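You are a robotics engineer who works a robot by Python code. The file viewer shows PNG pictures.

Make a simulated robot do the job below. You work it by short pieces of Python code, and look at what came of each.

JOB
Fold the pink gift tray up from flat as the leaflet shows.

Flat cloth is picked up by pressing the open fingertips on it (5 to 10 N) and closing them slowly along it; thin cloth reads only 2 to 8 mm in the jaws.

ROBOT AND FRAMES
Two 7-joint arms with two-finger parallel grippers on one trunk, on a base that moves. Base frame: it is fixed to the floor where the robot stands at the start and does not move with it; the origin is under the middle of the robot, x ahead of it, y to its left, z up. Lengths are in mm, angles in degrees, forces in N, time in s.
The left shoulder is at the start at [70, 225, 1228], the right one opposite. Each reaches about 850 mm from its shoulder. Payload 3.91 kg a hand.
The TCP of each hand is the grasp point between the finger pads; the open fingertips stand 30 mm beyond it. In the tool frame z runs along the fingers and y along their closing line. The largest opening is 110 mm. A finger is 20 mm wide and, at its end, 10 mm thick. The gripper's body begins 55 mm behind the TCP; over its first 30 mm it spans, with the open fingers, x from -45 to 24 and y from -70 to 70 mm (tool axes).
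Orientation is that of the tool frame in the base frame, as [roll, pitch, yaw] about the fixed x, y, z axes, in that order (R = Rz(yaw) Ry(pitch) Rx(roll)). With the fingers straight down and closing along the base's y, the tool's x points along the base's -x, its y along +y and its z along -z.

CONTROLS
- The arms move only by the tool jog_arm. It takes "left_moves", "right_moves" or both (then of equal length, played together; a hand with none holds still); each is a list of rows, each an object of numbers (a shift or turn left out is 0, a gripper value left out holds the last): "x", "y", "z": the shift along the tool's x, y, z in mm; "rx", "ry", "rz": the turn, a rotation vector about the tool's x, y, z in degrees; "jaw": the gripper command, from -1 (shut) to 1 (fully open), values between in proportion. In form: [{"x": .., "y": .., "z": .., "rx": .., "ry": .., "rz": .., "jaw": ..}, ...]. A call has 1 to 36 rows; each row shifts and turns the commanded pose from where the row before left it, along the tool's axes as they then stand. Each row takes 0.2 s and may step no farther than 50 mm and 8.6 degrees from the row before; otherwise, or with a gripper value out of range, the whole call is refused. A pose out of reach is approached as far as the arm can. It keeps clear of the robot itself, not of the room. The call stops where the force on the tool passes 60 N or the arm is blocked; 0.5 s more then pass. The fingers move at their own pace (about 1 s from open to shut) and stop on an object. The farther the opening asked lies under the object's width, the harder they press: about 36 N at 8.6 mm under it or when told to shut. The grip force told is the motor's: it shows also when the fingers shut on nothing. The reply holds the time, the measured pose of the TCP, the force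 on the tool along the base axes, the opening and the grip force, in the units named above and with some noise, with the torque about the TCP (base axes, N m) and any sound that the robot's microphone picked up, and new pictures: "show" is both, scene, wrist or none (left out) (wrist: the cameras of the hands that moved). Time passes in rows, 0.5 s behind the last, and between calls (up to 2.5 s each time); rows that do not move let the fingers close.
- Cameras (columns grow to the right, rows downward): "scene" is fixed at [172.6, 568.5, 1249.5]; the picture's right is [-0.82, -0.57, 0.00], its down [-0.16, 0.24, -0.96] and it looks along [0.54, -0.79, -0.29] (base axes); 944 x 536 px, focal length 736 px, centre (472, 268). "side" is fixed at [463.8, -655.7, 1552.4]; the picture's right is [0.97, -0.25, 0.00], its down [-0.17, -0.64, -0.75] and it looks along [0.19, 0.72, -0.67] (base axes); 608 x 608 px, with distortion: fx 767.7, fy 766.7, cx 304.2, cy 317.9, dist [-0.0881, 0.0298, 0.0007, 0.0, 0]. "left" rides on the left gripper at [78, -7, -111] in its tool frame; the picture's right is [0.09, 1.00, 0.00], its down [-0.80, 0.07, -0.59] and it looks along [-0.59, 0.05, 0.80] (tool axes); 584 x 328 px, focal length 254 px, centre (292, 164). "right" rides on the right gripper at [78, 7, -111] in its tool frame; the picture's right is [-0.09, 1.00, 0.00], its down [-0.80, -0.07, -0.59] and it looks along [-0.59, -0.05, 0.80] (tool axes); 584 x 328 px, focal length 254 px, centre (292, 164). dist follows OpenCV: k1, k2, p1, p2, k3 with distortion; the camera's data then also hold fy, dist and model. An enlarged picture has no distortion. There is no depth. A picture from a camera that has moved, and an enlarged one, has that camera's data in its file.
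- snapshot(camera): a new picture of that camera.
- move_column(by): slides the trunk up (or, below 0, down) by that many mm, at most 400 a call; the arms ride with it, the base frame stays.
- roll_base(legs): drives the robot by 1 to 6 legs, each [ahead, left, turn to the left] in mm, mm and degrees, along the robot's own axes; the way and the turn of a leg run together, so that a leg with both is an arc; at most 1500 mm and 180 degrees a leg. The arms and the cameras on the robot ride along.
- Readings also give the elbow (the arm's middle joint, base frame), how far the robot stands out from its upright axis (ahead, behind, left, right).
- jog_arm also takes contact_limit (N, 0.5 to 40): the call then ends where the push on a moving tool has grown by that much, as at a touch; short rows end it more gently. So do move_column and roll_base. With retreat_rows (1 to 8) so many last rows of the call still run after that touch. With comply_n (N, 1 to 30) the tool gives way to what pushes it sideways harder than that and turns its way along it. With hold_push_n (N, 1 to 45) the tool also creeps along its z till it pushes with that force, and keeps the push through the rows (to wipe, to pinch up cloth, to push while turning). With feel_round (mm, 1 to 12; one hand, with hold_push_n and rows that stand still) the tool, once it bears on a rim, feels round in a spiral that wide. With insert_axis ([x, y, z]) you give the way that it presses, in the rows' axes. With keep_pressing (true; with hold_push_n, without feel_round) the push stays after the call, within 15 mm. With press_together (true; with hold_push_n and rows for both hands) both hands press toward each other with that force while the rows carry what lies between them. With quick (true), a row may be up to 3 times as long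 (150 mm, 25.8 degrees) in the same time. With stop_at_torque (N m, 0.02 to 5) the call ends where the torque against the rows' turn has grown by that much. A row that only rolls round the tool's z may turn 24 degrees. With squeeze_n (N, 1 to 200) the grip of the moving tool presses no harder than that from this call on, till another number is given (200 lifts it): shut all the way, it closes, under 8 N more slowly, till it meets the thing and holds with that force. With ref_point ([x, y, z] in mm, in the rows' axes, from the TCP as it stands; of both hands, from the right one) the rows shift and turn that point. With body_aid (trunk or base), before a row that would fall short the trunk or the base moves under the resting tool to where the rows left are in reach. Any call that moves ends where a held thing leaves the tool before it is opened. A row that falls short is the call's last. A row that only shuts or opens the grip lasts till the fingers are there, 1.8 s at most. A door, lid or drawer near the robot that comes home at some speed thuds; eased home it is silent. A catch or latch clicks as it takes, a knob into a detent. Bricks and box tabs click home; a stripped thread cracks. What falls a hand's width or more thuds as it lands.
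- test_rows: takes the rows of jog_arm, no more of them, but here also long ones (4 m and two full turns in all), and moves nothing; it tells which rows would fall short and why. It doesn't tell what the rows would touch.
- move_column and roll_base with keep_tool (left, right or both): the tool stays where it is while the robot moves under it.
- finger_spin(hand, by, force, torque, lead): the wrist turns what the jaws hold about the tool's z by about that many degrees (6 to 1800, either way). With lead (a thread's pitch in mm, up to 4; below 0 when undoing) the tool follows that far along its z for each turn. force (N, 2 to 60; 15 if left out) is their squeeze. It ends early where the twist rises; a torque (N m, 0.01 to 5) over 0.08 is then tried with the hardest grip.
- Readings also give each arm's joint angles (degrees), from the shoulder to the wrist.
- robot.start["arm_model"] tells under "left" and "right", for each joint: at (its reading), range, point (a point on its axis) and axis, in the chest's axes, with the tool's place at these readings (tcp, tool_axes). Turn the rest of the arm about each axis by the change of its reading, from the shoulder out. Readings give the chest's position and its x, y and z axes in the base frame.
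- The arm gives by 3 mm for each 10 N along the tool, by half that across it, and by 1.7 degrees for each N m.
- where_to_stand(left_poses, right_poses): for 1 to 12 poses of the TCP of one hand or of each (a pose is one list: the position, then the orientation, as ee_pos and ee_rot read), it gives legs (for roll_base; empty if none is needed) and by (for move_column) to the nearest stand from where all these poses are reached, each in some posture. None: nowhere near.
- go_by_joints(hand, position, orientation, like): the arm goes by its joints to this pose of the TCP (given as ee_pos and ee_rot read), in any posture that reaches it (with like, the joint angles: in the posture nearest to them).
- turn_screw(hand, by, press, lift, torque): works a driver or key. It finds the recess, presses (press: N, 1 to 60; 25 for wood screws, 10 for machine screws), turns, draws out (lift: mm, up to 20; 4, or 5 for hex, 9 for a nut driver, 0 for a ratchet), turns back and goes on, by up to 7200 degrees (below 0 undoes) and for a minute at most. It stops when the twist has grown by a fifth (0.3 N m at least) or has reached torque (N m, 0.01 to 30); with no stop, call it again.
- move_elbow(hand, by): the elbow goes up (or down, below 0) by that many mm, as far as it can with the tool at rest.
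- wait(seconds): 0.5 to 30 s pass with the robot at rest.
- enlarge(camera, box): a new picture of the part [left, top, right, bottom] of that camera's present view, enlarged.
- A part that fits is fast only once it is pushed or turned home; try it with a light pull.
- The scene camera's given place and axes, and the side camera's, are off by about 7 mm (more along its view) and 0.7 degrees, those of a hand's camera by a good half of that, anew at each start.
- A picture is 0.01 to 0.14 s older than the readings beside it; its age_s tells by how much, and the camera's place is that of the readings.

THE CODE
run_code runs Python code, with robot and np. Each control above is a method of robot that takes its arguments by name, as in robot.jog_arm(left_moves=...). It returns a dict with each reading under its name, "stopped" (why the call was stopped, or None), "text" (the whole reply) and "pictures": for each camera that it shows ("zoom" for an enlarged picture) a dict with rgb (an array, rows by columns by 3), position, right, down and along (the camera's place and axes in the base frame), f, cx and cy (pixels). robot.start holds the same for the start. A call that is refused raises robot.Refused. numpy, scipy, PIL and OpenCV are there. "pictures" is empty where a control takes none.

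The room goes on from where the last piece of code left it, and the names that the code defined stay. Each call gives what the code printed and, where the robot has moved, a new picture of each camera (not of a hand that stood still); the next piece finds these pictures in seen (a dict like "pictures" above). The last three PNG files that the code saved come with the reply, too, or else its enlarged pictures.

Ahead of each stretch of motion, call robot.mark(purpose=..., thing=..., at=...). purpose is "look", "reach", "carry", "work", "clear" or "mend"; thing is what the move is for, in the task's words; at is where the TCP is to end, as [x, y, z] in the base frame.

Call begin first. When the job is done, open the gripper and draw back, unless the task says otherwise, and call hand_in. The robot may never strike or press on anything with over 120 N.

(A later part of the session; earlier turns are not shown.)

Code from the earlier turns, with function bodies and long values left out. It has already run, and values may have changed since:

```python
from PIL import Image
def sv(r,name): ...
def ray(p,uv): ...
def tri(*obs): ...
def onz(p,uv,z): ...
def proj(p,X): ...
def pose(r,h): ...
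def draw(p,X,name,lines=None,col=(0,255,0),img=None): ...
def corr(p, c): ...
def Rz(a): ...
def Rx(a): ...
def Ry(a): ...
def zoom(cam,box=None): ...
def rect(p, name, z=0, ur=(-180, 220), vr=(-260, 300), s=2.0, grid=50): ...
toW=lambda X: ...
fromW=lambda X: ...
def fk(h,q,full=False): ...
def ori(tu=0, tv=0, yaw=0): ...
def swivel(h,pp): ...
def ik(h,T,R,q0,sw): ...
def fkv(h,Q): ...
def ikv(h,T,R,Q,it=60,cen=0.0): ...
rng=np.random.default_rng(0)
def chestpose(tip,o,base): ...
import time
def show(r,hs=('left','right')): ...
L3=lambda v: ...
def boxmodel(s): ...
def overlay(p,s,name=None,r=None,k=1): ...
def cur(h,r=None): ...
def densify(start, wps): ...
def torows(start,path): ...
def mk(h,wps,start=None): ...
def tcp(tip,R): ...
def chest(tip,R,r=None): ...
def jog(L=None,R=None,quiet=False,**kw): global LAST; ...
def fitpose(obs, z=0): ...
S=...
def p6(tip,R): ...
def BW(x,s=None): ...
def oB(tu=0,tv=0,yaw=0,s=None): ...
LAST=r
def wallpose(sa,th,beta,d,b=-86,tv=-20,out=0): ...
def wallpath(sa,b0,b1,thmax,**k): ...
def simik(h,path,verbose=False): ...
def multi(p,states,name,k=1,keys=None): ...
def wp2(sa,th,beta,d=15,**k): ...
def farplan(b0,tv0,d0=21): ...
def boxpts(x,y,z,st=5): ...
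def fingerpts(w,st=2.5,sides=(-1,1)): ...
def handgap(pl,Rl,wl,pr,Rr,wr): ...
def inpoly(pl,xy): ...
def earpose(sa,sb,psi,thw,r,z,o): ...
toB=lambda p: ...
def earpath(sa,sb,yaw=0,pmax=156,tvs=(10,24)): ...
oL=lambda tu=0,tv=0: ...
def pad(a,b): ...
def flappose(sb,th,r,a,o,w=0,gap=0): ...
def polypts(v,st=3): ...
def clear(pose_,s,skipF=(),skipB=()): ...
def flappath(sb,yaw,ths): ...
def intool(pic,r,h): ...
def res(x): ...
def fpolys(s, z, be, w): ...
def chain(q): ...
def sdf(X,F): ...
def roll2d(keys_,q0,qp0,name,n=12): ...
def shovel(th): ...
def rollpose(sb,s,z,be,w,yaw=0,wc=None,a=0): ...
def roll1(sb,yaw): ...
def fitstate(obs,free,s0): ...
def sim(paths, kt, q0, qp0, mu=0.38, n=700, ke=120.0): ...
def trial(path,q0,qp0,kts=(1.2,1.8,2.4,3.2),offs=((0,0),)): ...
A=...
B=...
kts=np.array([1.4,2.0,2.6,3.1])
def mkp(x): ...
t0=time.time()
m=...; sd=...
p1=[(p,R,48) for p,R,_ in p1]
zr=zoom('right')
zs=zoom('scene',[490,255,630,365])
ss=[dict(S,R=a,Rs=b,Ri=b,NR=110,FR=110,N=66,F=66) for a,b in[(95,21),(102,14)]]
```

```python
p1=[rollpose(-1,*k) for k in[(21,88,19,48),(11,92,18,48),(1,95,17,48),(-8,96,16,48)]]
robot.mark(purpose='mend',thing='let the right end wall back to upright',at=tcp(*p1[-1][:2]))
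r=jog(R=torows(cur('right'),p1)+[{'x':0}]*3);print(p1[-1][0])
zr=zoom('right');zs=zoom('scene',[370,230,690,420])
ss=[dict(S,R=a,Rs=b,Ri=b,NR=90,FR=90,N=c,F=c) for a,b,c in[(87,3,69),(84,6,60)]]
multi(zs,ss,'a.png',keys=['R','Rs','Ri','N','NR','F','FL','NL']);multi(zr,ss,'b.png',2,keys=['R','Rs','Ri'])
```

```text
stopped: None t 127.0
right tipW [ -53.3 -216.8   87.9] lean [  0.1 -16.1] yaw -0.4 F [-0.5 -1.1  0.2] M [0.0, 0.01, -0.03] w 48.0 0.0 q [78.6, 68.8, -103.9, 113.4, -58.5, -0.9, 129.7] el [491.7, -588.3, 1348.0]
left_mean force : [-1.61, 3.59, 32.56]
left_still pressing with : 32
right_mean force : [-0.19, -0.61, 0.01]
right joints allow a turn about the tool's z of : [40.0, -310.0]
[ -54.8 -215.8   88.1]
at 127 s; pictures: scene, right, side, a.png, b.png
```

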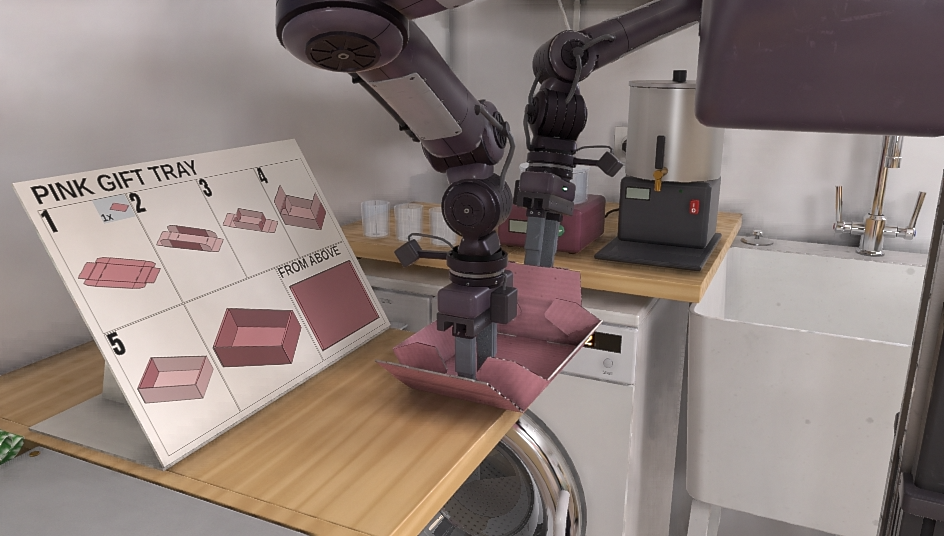

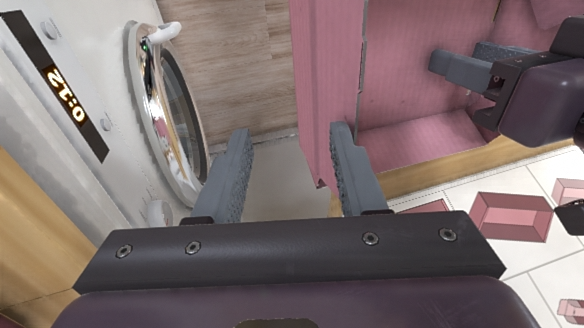

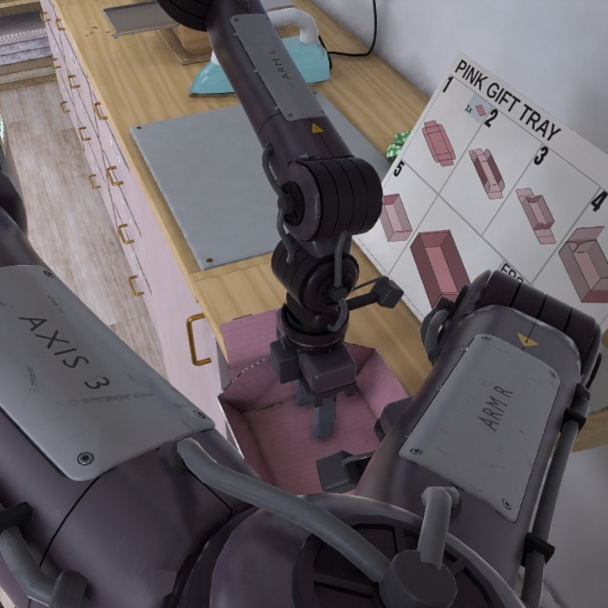

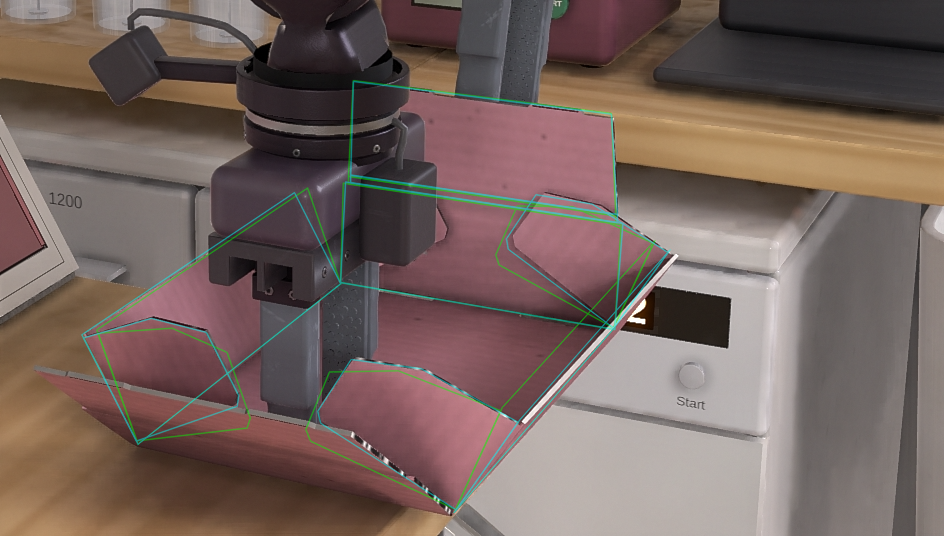

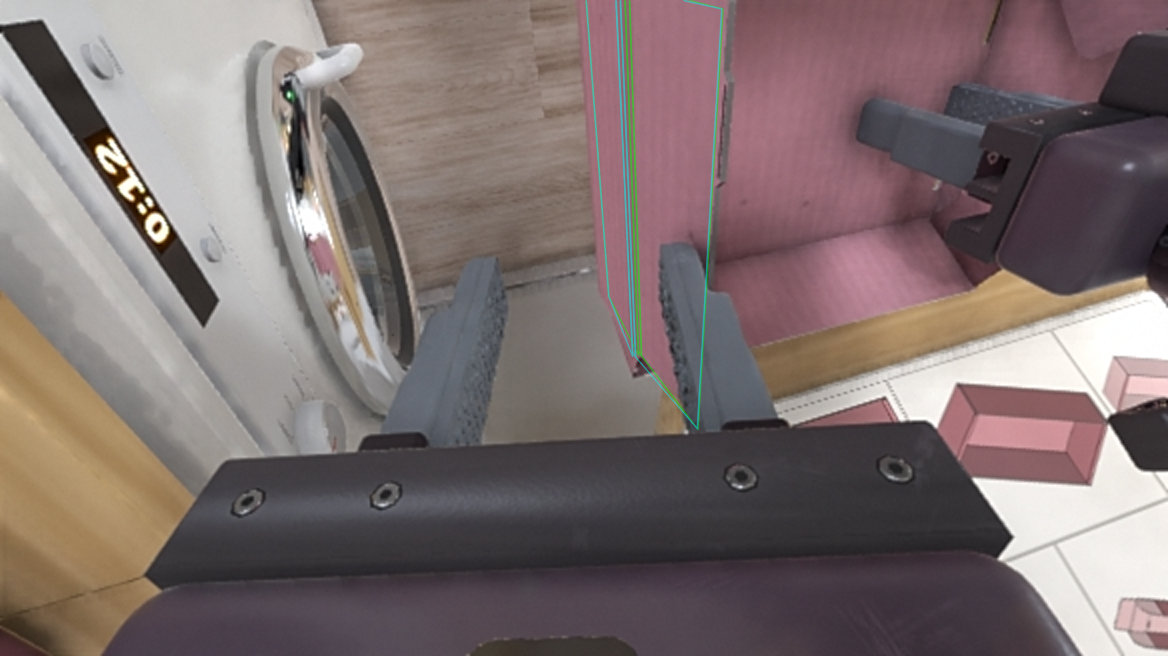

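```python
S.update(N=58,F=60,R=57,NR=82,FR=84)
st=cur('right')
app=densify(st,[(BW([-25,-141,86]),oB(0,-18),0,14),(BW([-62,-154,77]),oB(-1,-22),0,14),(BW([-94,-152,68]),oB(-3,-20),0,18),(BW([-119,-118,48]),oB(-5,-17),0,25),(BW([-119,-88,36]),oB(-6,-15),0,18)])
push=[wp2(-1,th,np.interp(th,[50,90],[6,2]),d=14,b=-84,tv=-15) for th in[54,66,78,86,90]]
print([clear(a,S)[0] for a in app[4:]],simik('right',app+push),handgap(*cur('left'),42,*push[-1]))
robot.mark(purpose='mend',thing='push the spread near long wall back up',at=tcp(*push[-1][:2]))
r=jog(R=torows(st,app));print(app[-1][0])
overlay(zoom('scene',[370,230,690,420]),S,'a.png',LAST)
r=jog(R=torows(cur('right'),push)+[{'x':0}]*3,contact_limit=5);print(push[-1][0])
multi(zoom('scene',[370,230,690,420]),[dict(S,N=90)],'b.png',keys=['N','NL','NR'])
back=densify(cur('right'),[(BW([-98,-88,41]),oB(-2,-15),0,9),(BW([-108,-100,50]),oB(-2,-16),0,18)])
r=jog(R=torows(cur('right'),back))
multi(zoom('scene',[370,230,690,420]),[dict(S,N=a) for a in(74,66,58)],'c.png',keys=['N','NL','NR'])
```

```text
[[('Ri', 1), ('Ri', 73)], [('Ri', 1), ('Ri', 69)], [('Ri', 16), ('Ri', 66)], [('NR', 27), ('Ri', 56)], [('N', 14), ('Ri', 48)], [('N', 10), ('Ri', 43)], [('N', 11), ('Ri', 41)]] max err 0.0 min margin 13 50.92523568100986
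stopped: None t 129.7
right tipW [-172.8 -168.4   36.1] lean [ -6.2 -14.6] yaw 1.3 F [ 0.2 -0.8  0.2] M [0.01, 0.03, -0.02] w 0.0 19.5 q [65.5, 74.2, -115.0, 131.0, -36.8, -27.9, 125.3] el [454.5, -603.2, 1329.2]
left_still pressing with : 32
right joints allow a turn about the tool's z of : [40.0, -300.0]
[-173.8 -167.2   36. ]
stopped: None t 132.4
right tipW [-139.  -163.1   37.4] lean [ -2.  -14.9] yaw 0.9 F [-2.4  0.3  0.2] M [0.03, 0.03, 0.0] w 0.0 19.8 q [68.7, 67.5, -110.4, 124.6, -46.1, -19.7, 132.9] el [487.4, -583.8, 1323.4]
left_mean force : [-1.11, 2.59, 32.04]
left_still pressing with : 32
right_mean force : [-1.38, -0.15, -0.25]
right joints allow a turn about the tool's z of : [40.0, -310.0]
[-137.7 -163.3   36.7]
stopped: None t 133.6
right tipW [-162.8 -179.6   48.9] lean [ -2.  -16.2] yaw 0.1 F [0.3 0.2 0.5] M [0.04, 0.04, 0.01] w 0.0 19.2 q [68.1, 75.5, -110.9, 129.3, -44.8, -18.9, 128.9] el [449.6, -606.3, 1336.8]
left_still pressing with : 32
right joints allow a turn about the tool's z of : [40.0, -300.0]
at 134 s; pictures: scene, right, side, a.png, b.png, c.png
```

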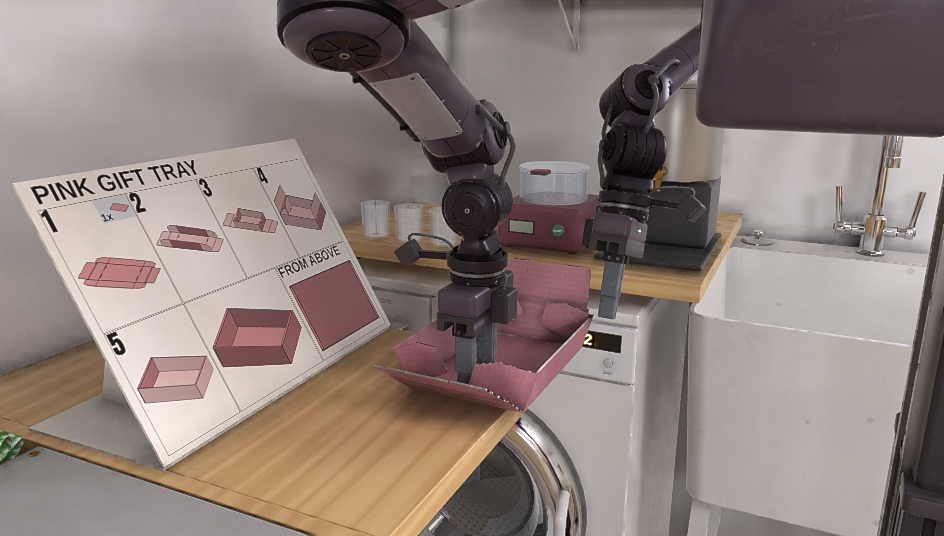

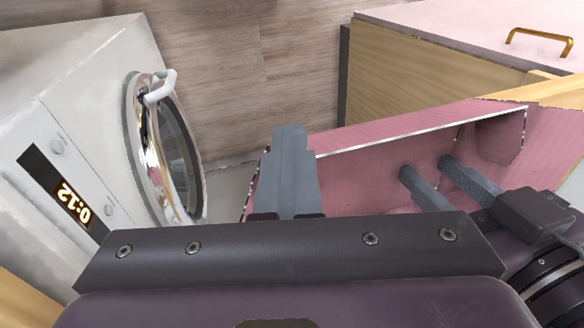

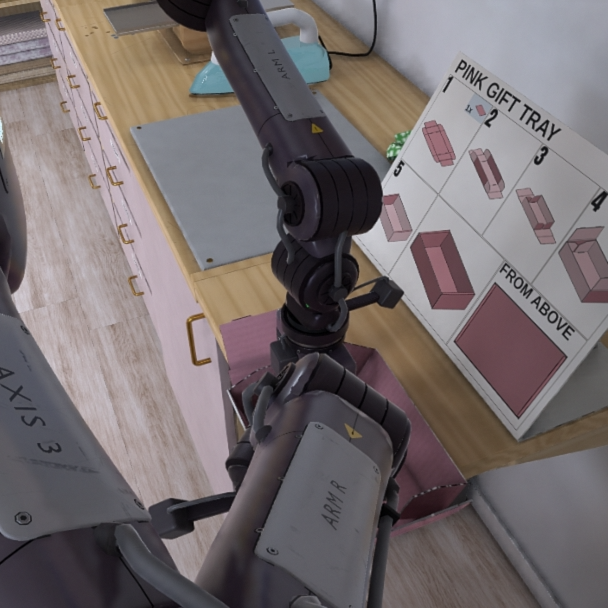

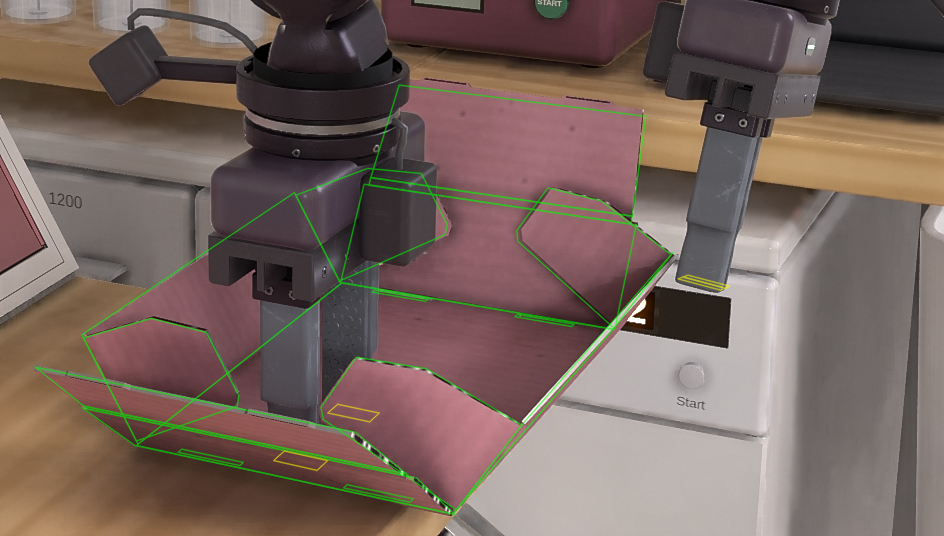

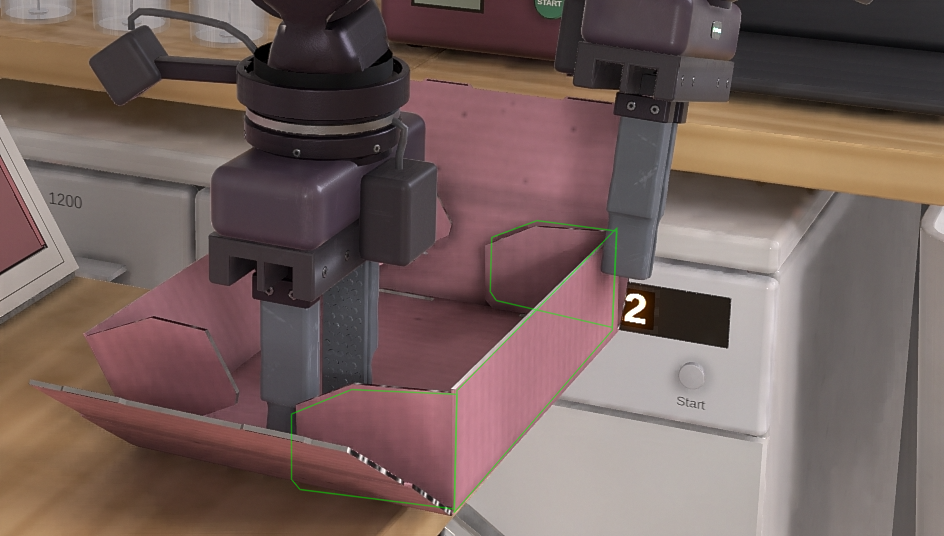

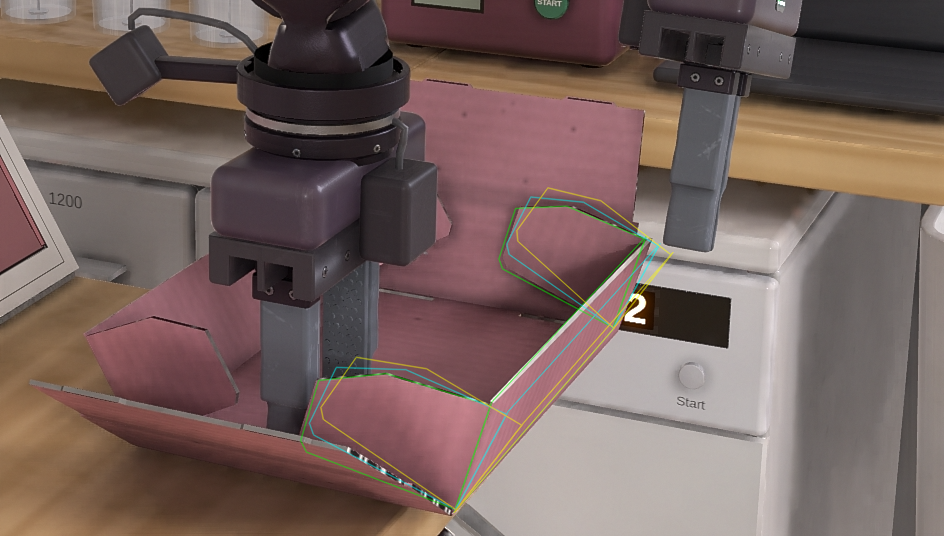

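```python
S.update(N=74,F=61,R=60,L=32)
sl=cur('left');sl2=(sl[0]+9*sl[1][:,2],sl[1])
oP=lambda y=270:oB(0,0,y)
pL=densify(sl2,[(sl[0]+[0,-1,10],sl[1],None,10),(BW([4,52,42]),oP(204),None,14),(BW([26,45,64]),oP(236),66,12),(BW([66,45,62]),oP(265),66,12),(BW([73,45,48]),oP(270),66,10),(BW([73,45,8]),oP(270),66,14)])
print([clear((p,R,w or 42),S)[0] for p,R,w in pL],simik('left',pL),min(handgap(p,R,66,*cur('right'),0) for p,R,w in pL))
robot.mark(purpose='reach',thing='far long wall of the tray, to hold it upright',at=tcp(*pL[-1][:2]))
r=jog(L=torows(sl2,pL));print(pL[-1][0])
overlay(zoom('scene',[370,230,690,420]),S,'a.png',LAST);overlay(zoom('left'),S,'b.png',LAST,2);
```

```text
[[('floor', 2), ('FL', 29)], [('floor', 11), ('FL', 38)], [('floor', 19), ('FL', 47)], [('NL', 25), ('FL', 56)], [('FL', 30), ('FL', 65)], [('NL', 34), ('NL', 74)], [('NL', 25), ('NL', 79)], [('NL', 28), ('FL', 84)], [('NL', 32), ('FL', 89)], [('NL', 37), ('FL', 93)], [('F', 35), ('FL', 98)], [('F', 26), ('FL', 98)], [('F', 20), ('FL', 98)], [('F', 18), ('FL', 98)], [('F', 18), ('FL', 98)], [('F', 12), ('FL', 92)], [('F', 10), ('FL', 86)], [('F', 9), ('FL', 75)], [('F', 9), ('FL', 64)], [('floor', 9), ('F', 52)]] max err 0.0 min margin 16 80.75617812749694
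stopped: None t 138.0
left tipW [ 18.1 -33.    5.4] lean [0.2 0.1] yaw -90.4 F [-0.6 -0.2  0. ] M [-0.01, 0.01, -0.02] w 66.0 0.1 q [70.9, -0.2, -104.2, 65.5, -69.3, -11.6, 67.4] el [565.0, 128.2, 1275.6]
left joints allow a turn about the tool's z of : [270.0, -120.0]
[ 18.5 -34.5   8. ]
at 138 s; pictures: scene, left, side, a.png, b.png
```

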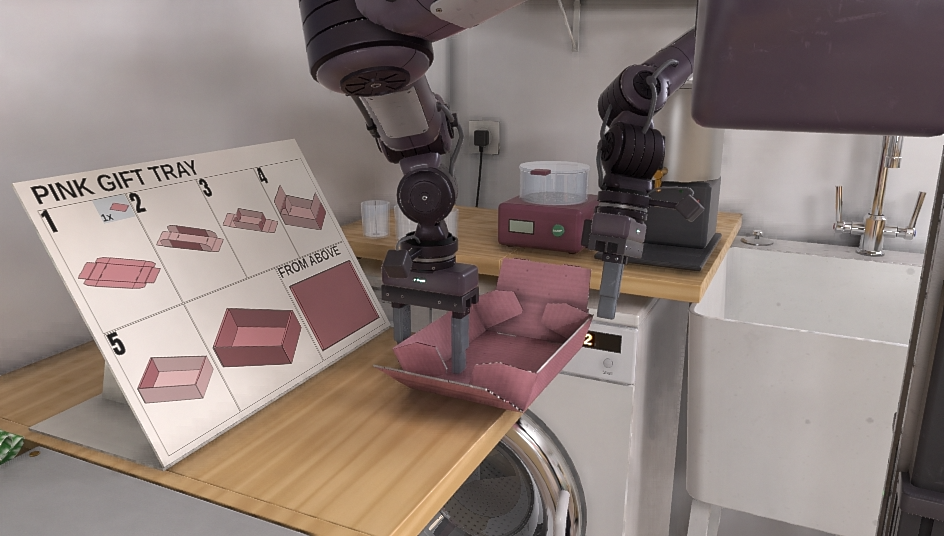

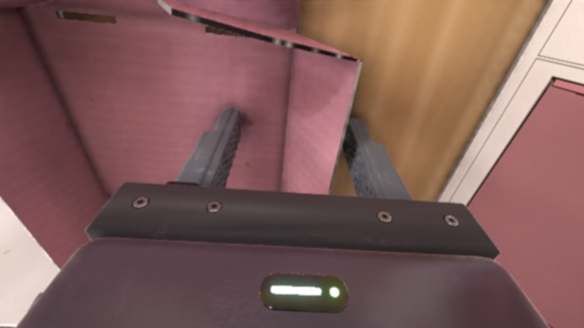

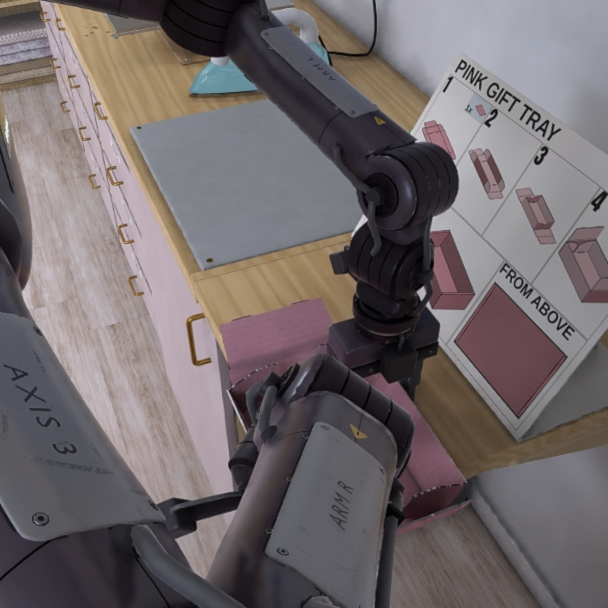

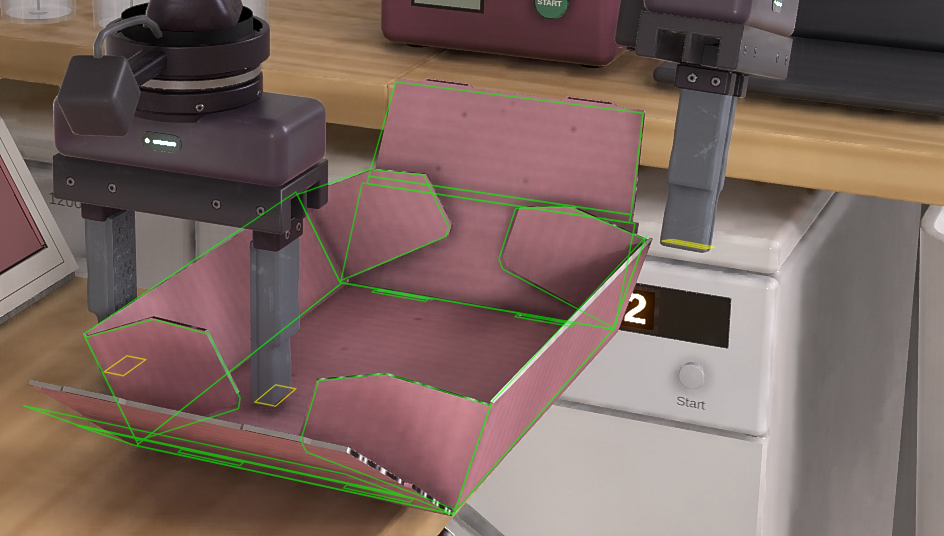

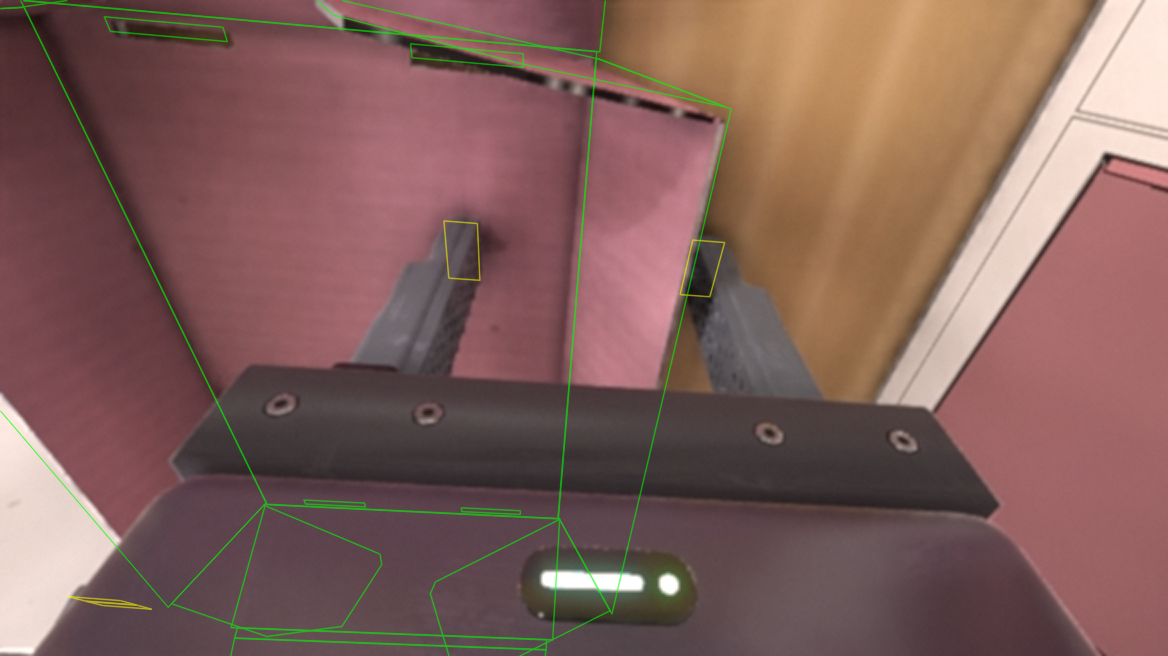

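```python
p,R=cur('left');RP=ori(0,0,270)
robot.mark(purpose='work',thing='pinch the far long wall upright',at=tcp([40,-33,1],RP))
path=[(np.array([u,-33,z]),RP,0) for u,z in[(21,2),(26,1.2),(31,1.2),(36,1.2),(40,1.2),(40,1.2),(40,1.2),(40,1.2)]]
r=jog(L=torows((p,R),path),squeeze_n=28)
s=dict(S,u=40-71.5,F=90,yaw=0)
overlay(zoom('scene',[340,230,660,420]),s,'a.png',LAST);overlay(zoom('left'),s,'b.png',LAST,2);
```

```text
stopped: None t 140.2
left tipW [ 40.7 -34.1   0.8] lean [ 0.  -0.2] yaw -89.9 F [-0.5  0.8  2. ] M [-0.02, 0.04, 0.0] w 17.0 0.0 q [70.8, -2.4, -104.6, 58.8, -68.4, -9.8, 63.8] el [563.4, 117.4, 1277.5]
left_mean force : [0.12, -0.07, 0.47]
right_mean force : [0.13, -0.16, 0.01]
left joints allow a turn about the tool's z of : [260.0, -160.0]
at 140 s; pictures: scene, left, side, a.png, b.png
```

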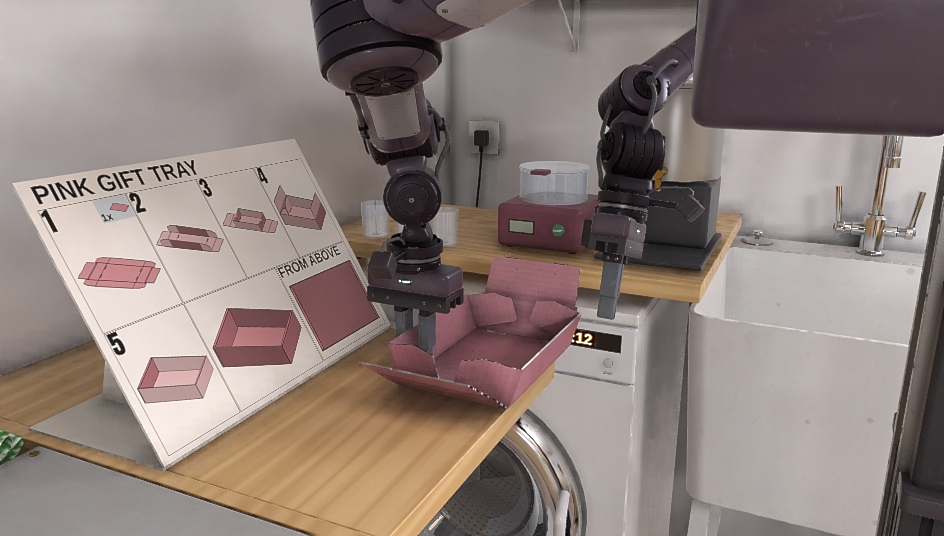

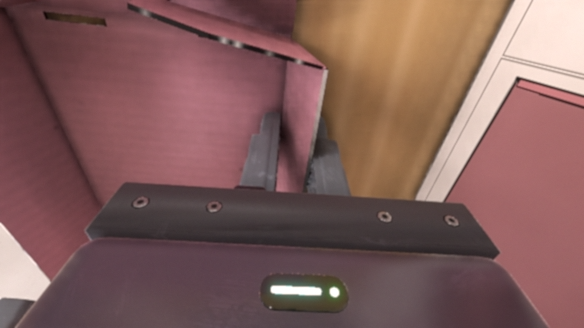

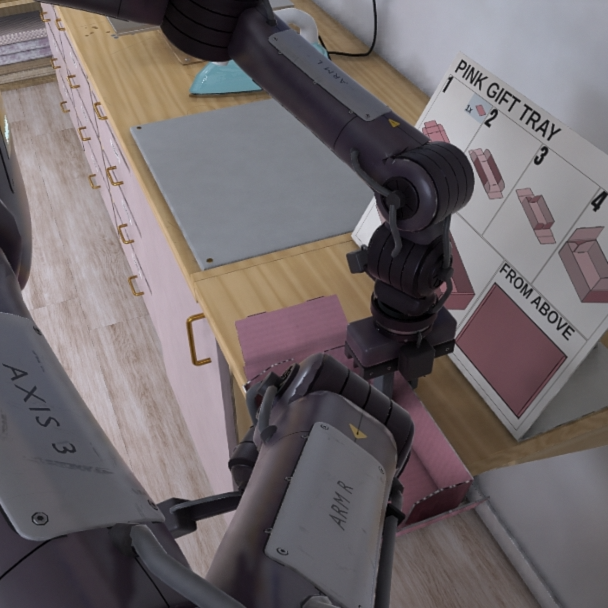

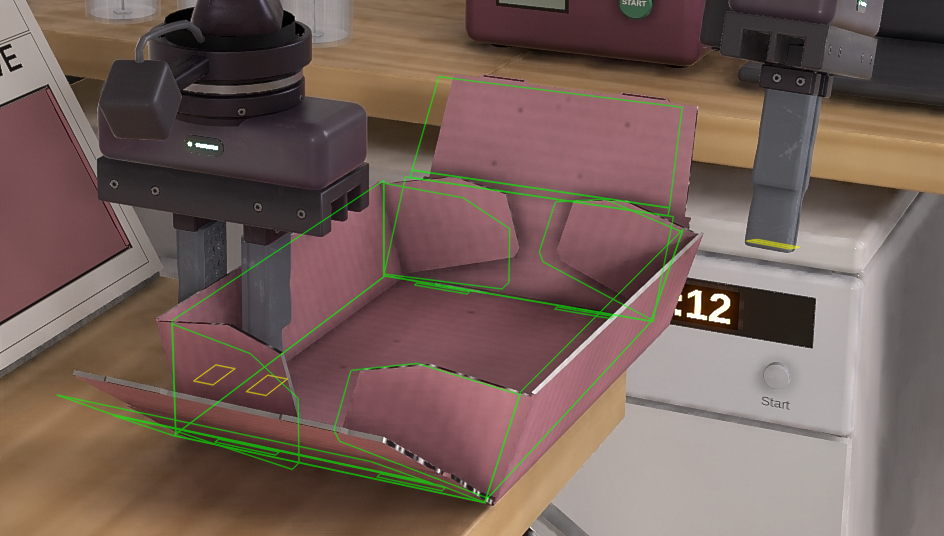

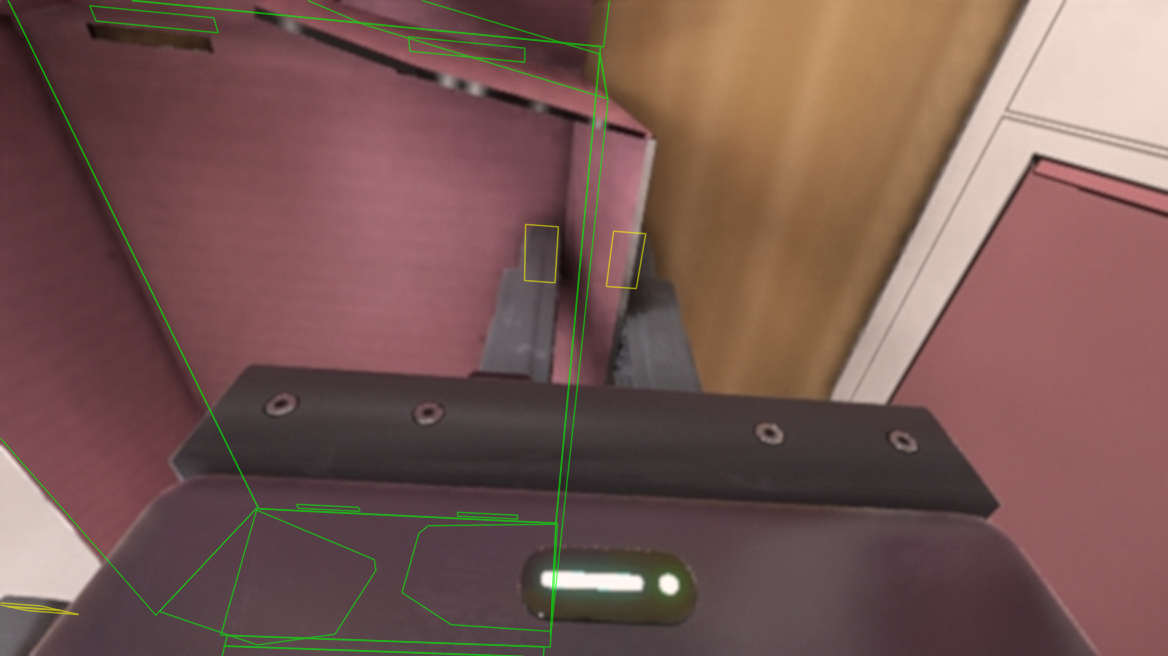

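```python
r=jog(L=[{'jaw':-1}]*3)
print(r['text'][:400])
overlay(zoom('left'),s,'b.png',LAST,2);
```

```text
stopped: None t 141.0
left tipW [ 39.8 -32.9   0.7] lean [-0.   0.1] yaw -89.9 F [ 0.1 -0.4 -0.2] M [0.07, 0.03, 0.0] w 1.3 33.8 q [70.8, -2.0, -104.4, 59.1, -68.3, -9.6, 63.7] el [565.0, 118.6, 1275.0]
left_mean force : [0.0, -0.17, 0.82]
right_mean force : [0.06, 0.23, 0.06]
left joints allow a turn about the tool's z of : [260.0, -160.0]
time_s: 141.0
left_ee_pos: [712.1, -106.8, 904.0]
left_ee_rot: [-180.0, 0.1, 98.7]
left_force: [0.2, -0.4, -0.2]
left_mean force: [0.0, -0.17, 0.82]
left_moment: [0.06, 0.04, 0.0]
left_gripper_width: 1.3
left_grasp_force: 33.8
left_joint angles: [70.8, -2.0, -104.4, 59.1, -68.3, -9.6, 63.7]
left_elbow: [565.0, 118.6, 1275.0]
right_ee_pos: [535.2, -290.3, 951.4]
right_ee_rot: [163.8, 1.8, -171.7]
r
at 141 s; pictures: scene, left, side, b.png
```

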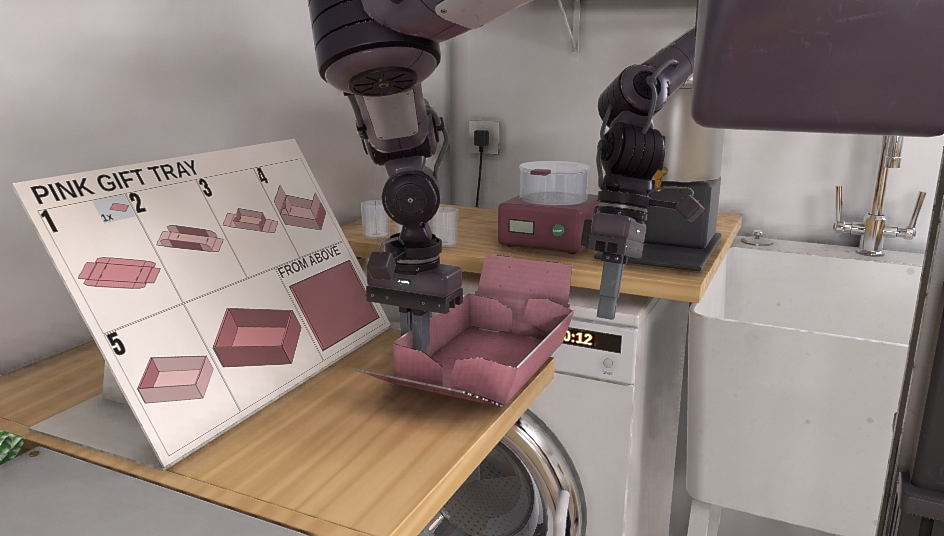

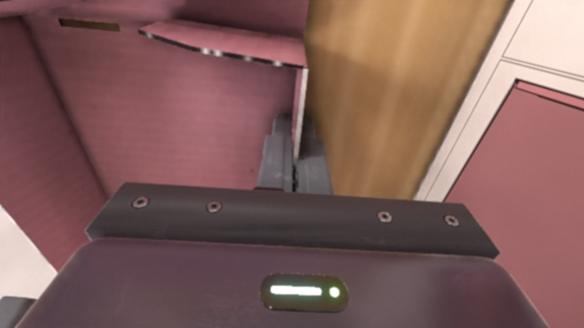

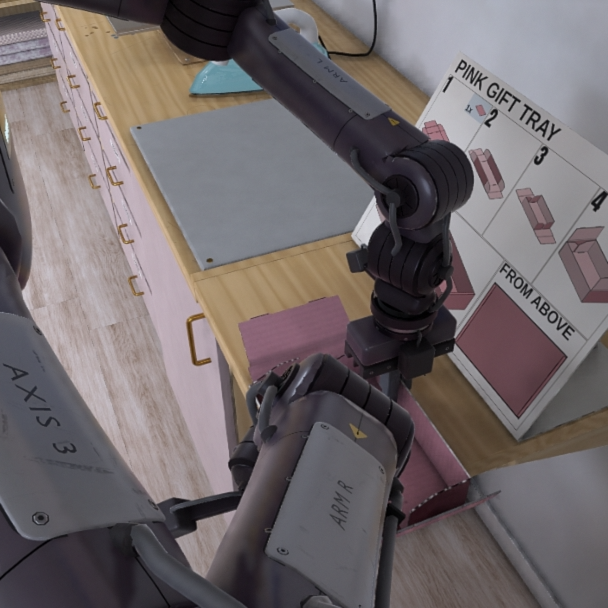

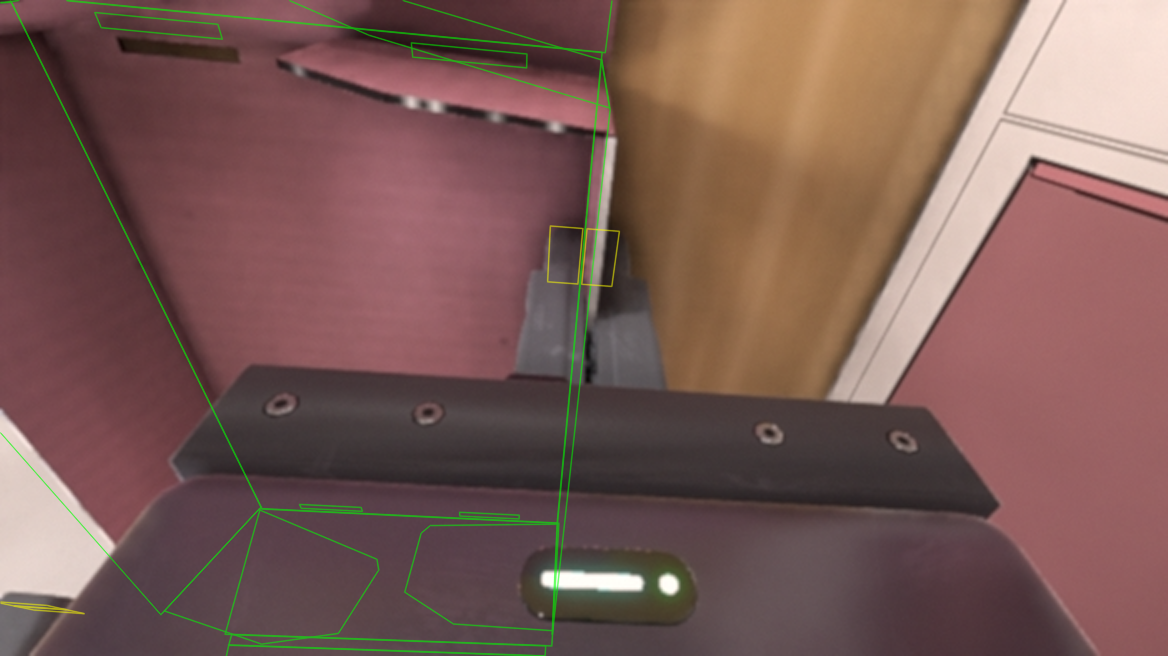

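```python
p,R=cur('left');d=np.array([14,72,0])
pL=[(p+d*f,R,None) for f in[.04,.13,.26,.42,.58,.74,.87,.96,1]]
S.update(u=p[0]+14-71.5,v=-84+72,yaw=0,F=90,L=36,R=56,FR=88,FL=88)
sr=cur('right');tg=rollpose(-1,-78,76,30,40)
pR=densify(sr,[(np.array([-150,-200,58.]),ori(-1,-20),40,9),(np.array([-105,-222,66.]),ori(0,-25),40,13),(tg[0],tg[1],40,22)])
print(len(pL),len(pR),tg[0],simik('right',pR),simik('left',pL))
robot.mark(purpose='carry',thing='pink gift tray, back onto the counter',at=tcp(p+d,R))
r=jog(L=torows((p,R),pL),R=torows(sr,pR))
robot.mark(purpose='work',thing='hold the tray down by its upright far wall',at=tcp(p+d,R))
r=jog(L=[{'x':0}]*4,hold_push_n=14,keep_pressing=True)
zs=zoom('scene',[290,230,640,460]);overlay(zs,S,'a.png',LAST);zl=zoom('left');overlay(zl,S,'b.png',LAST,2);zr=zoom('right');overlay(zr,S,'c.png',LAST,2);
```

```text
9 11 [ -17.7 -212.6   64.7] max err 0.0 min margin 16 max err 0.0 min margin 16
stopped: None t 144.4
left tipW [54.6 39.4  1.5] lean [ 0.1 -0.2] yaw -89.9 F [ 0.8 -1.   2.5] M [0.11, 0.07, 0.05] w 1.3 34.0 q [72.9, 9.9, -105.9, 68.4, -66.5, -9.0, 61.0] el [560.6, 179.7, 1286.9]
right tipW [ -20.  -212.1   64.8] lean [  0.1 -29.8] yaw 0.1 F [ 0.4 -0.3 -0.2] M [0.04, 0.01, 0.01] w 39.9 0.1 q [73.9, 67.4, -104.6, 101.0, -47.1, 14.4, 119.9] el [495.8, -588.0, 1334.8]
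left joints allow a turn about the tool's z of : [260.0, -130.0]
right joints allow a turn about the tool's z of : [50.0, -300.0]
stopped: None t 145.4
left tipW [54.7 39.4  1.5] lean [ 0.  -0.2] yaw -89.9 F [-0.8  2.1 14.9] M [0.09, 0.08, 0.03] w 1.3 34.0 q [72.8, 9.6, -105.9, 67.8, -66.4, -8.9, 60.8] el [560.6, 181.9, 1286.8]
left_mean force : [-0.87, 1.22, 11.35]
left_still pressing with : 14
right_mean force : [0.1, -0.04, 0.21]
left joints allow a turn about the tool's z of : [260.0, -260.0]
at 145 s; pictures: scene, right, left, side, a.png, b.png, c.png
```

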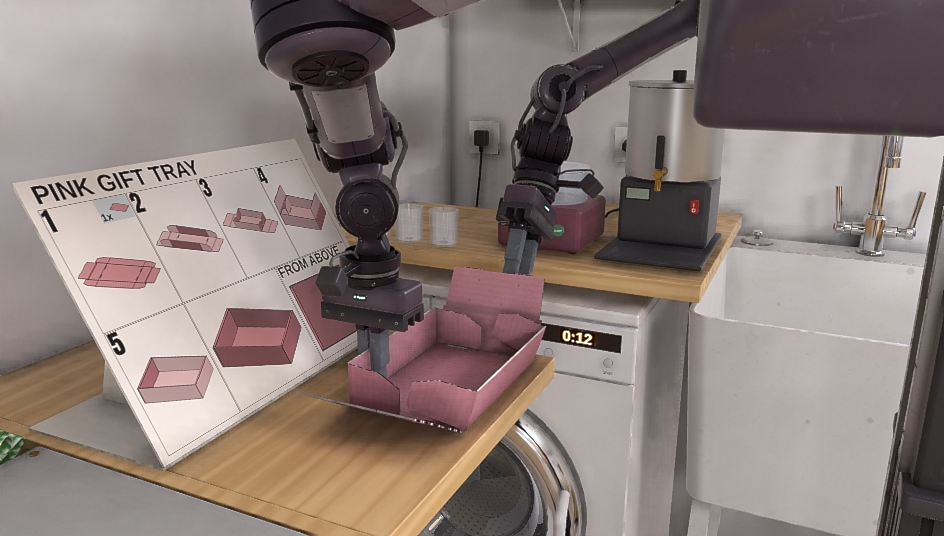

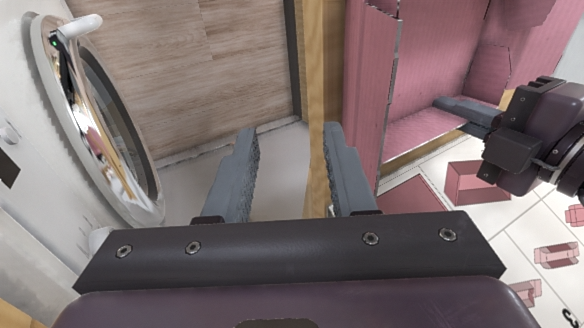

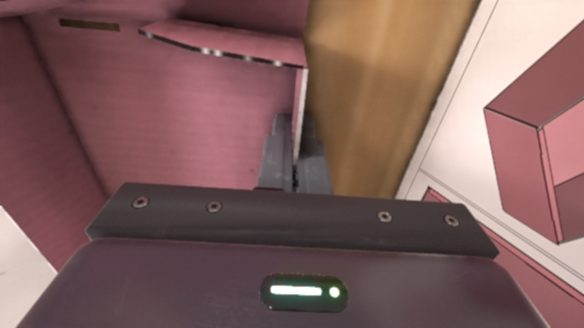

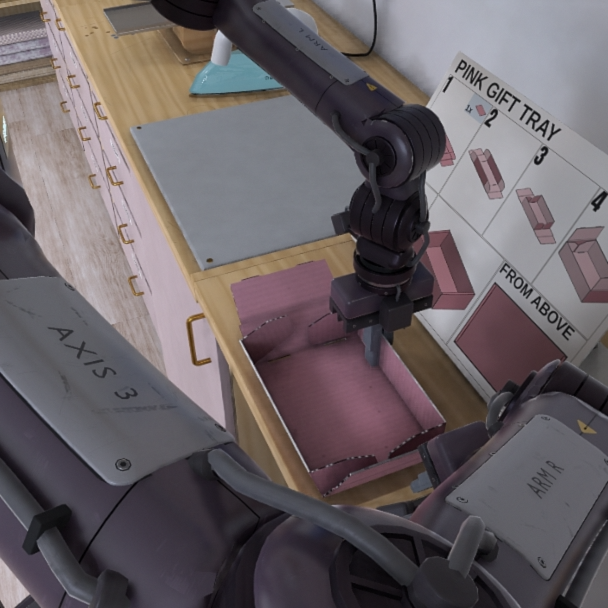

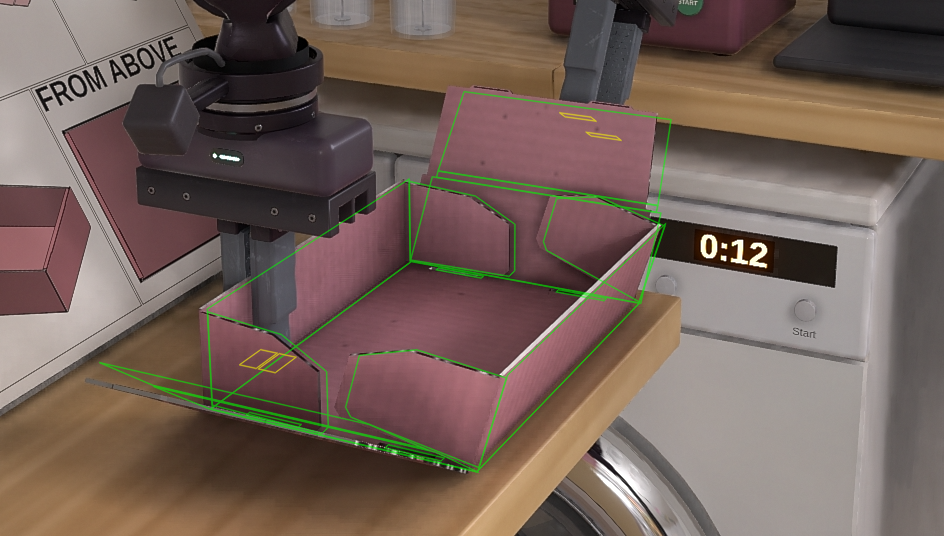

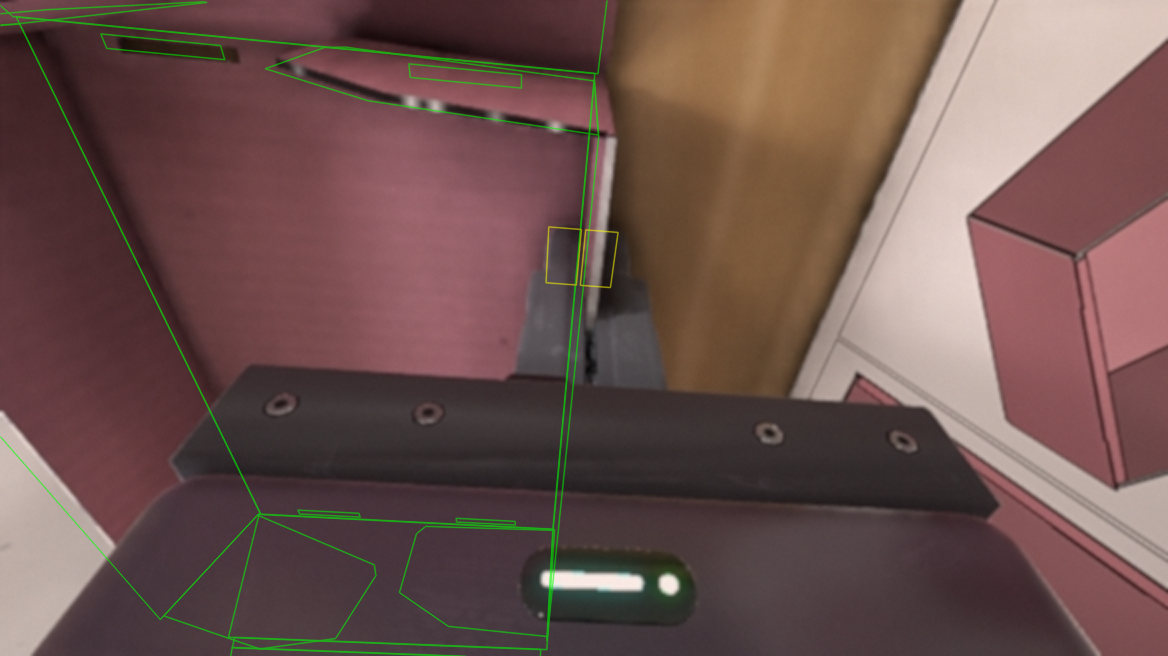

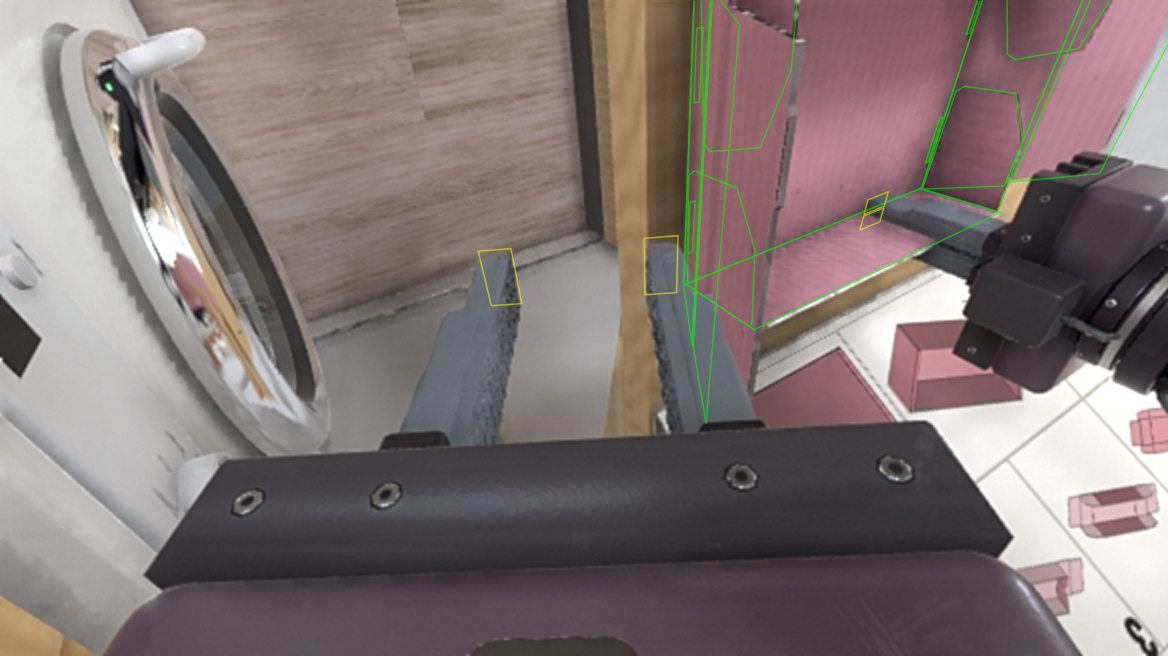

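```python
S.update(u=-15,v=-12,yaw=0.3,L=31,R=59)
K=[(-64,82,30,40),(-50,87,29,40),(-36,91,28,40),(-22,92,27,40),(-10,91,26,40),(-2,90,25,40)]
p1=[rollpose(-1,*k) for k in K]
robot.mark(purpose='work',thing='raise the right end wall and roll its inner wall over',at=tcp(*rollpose(-1,5,20,0,6)[:2]))
r=jog(R=torows(cur('right'),p1)+[{'x':0}]*2);print(p1[-1][0])
ss=[dict(S,R=a,Rs=b,Ri=b,NR=90,FR=90) for a,b in[(90,5),(95,1)]]
zs=zoom('scene',[400,265,560,375]);Image.fromarray(zs['rgb']).save('a.png')
zd=zoom('side',[350,370,470,490]);Image.fromarray(zd['rgb']).save('b.png')
multi(zoom('right'),ss,'c.png',2,keys=['R','Rs','Ri'])
```

```text
stopped: None t 147.7
right tipW [ -12.7 -138.3   80.2] lean [  0.1 -25.1] yaw 0.1 F [-0.6 -0.7  0.2] M [0.0, 0.0, -0.03] w 39.8 0.0 q [74.6, 57.8, -101.0, 105.8, -51.5, 4.1, 132.6] el [532.6, -550.0, 1330.0]
left_mean force : [-1.72, 2.25, 14.37]
left_still pressing with : 14
right_mean force : [0.34, -0.51, -0.13]
right joints allow a turn about the tool's z of : [40.0, -320.0]
[ -14.3 -137.4   80.2]
at 148 s; pictures: scene, right, side, a.png, b.png, c.png
```

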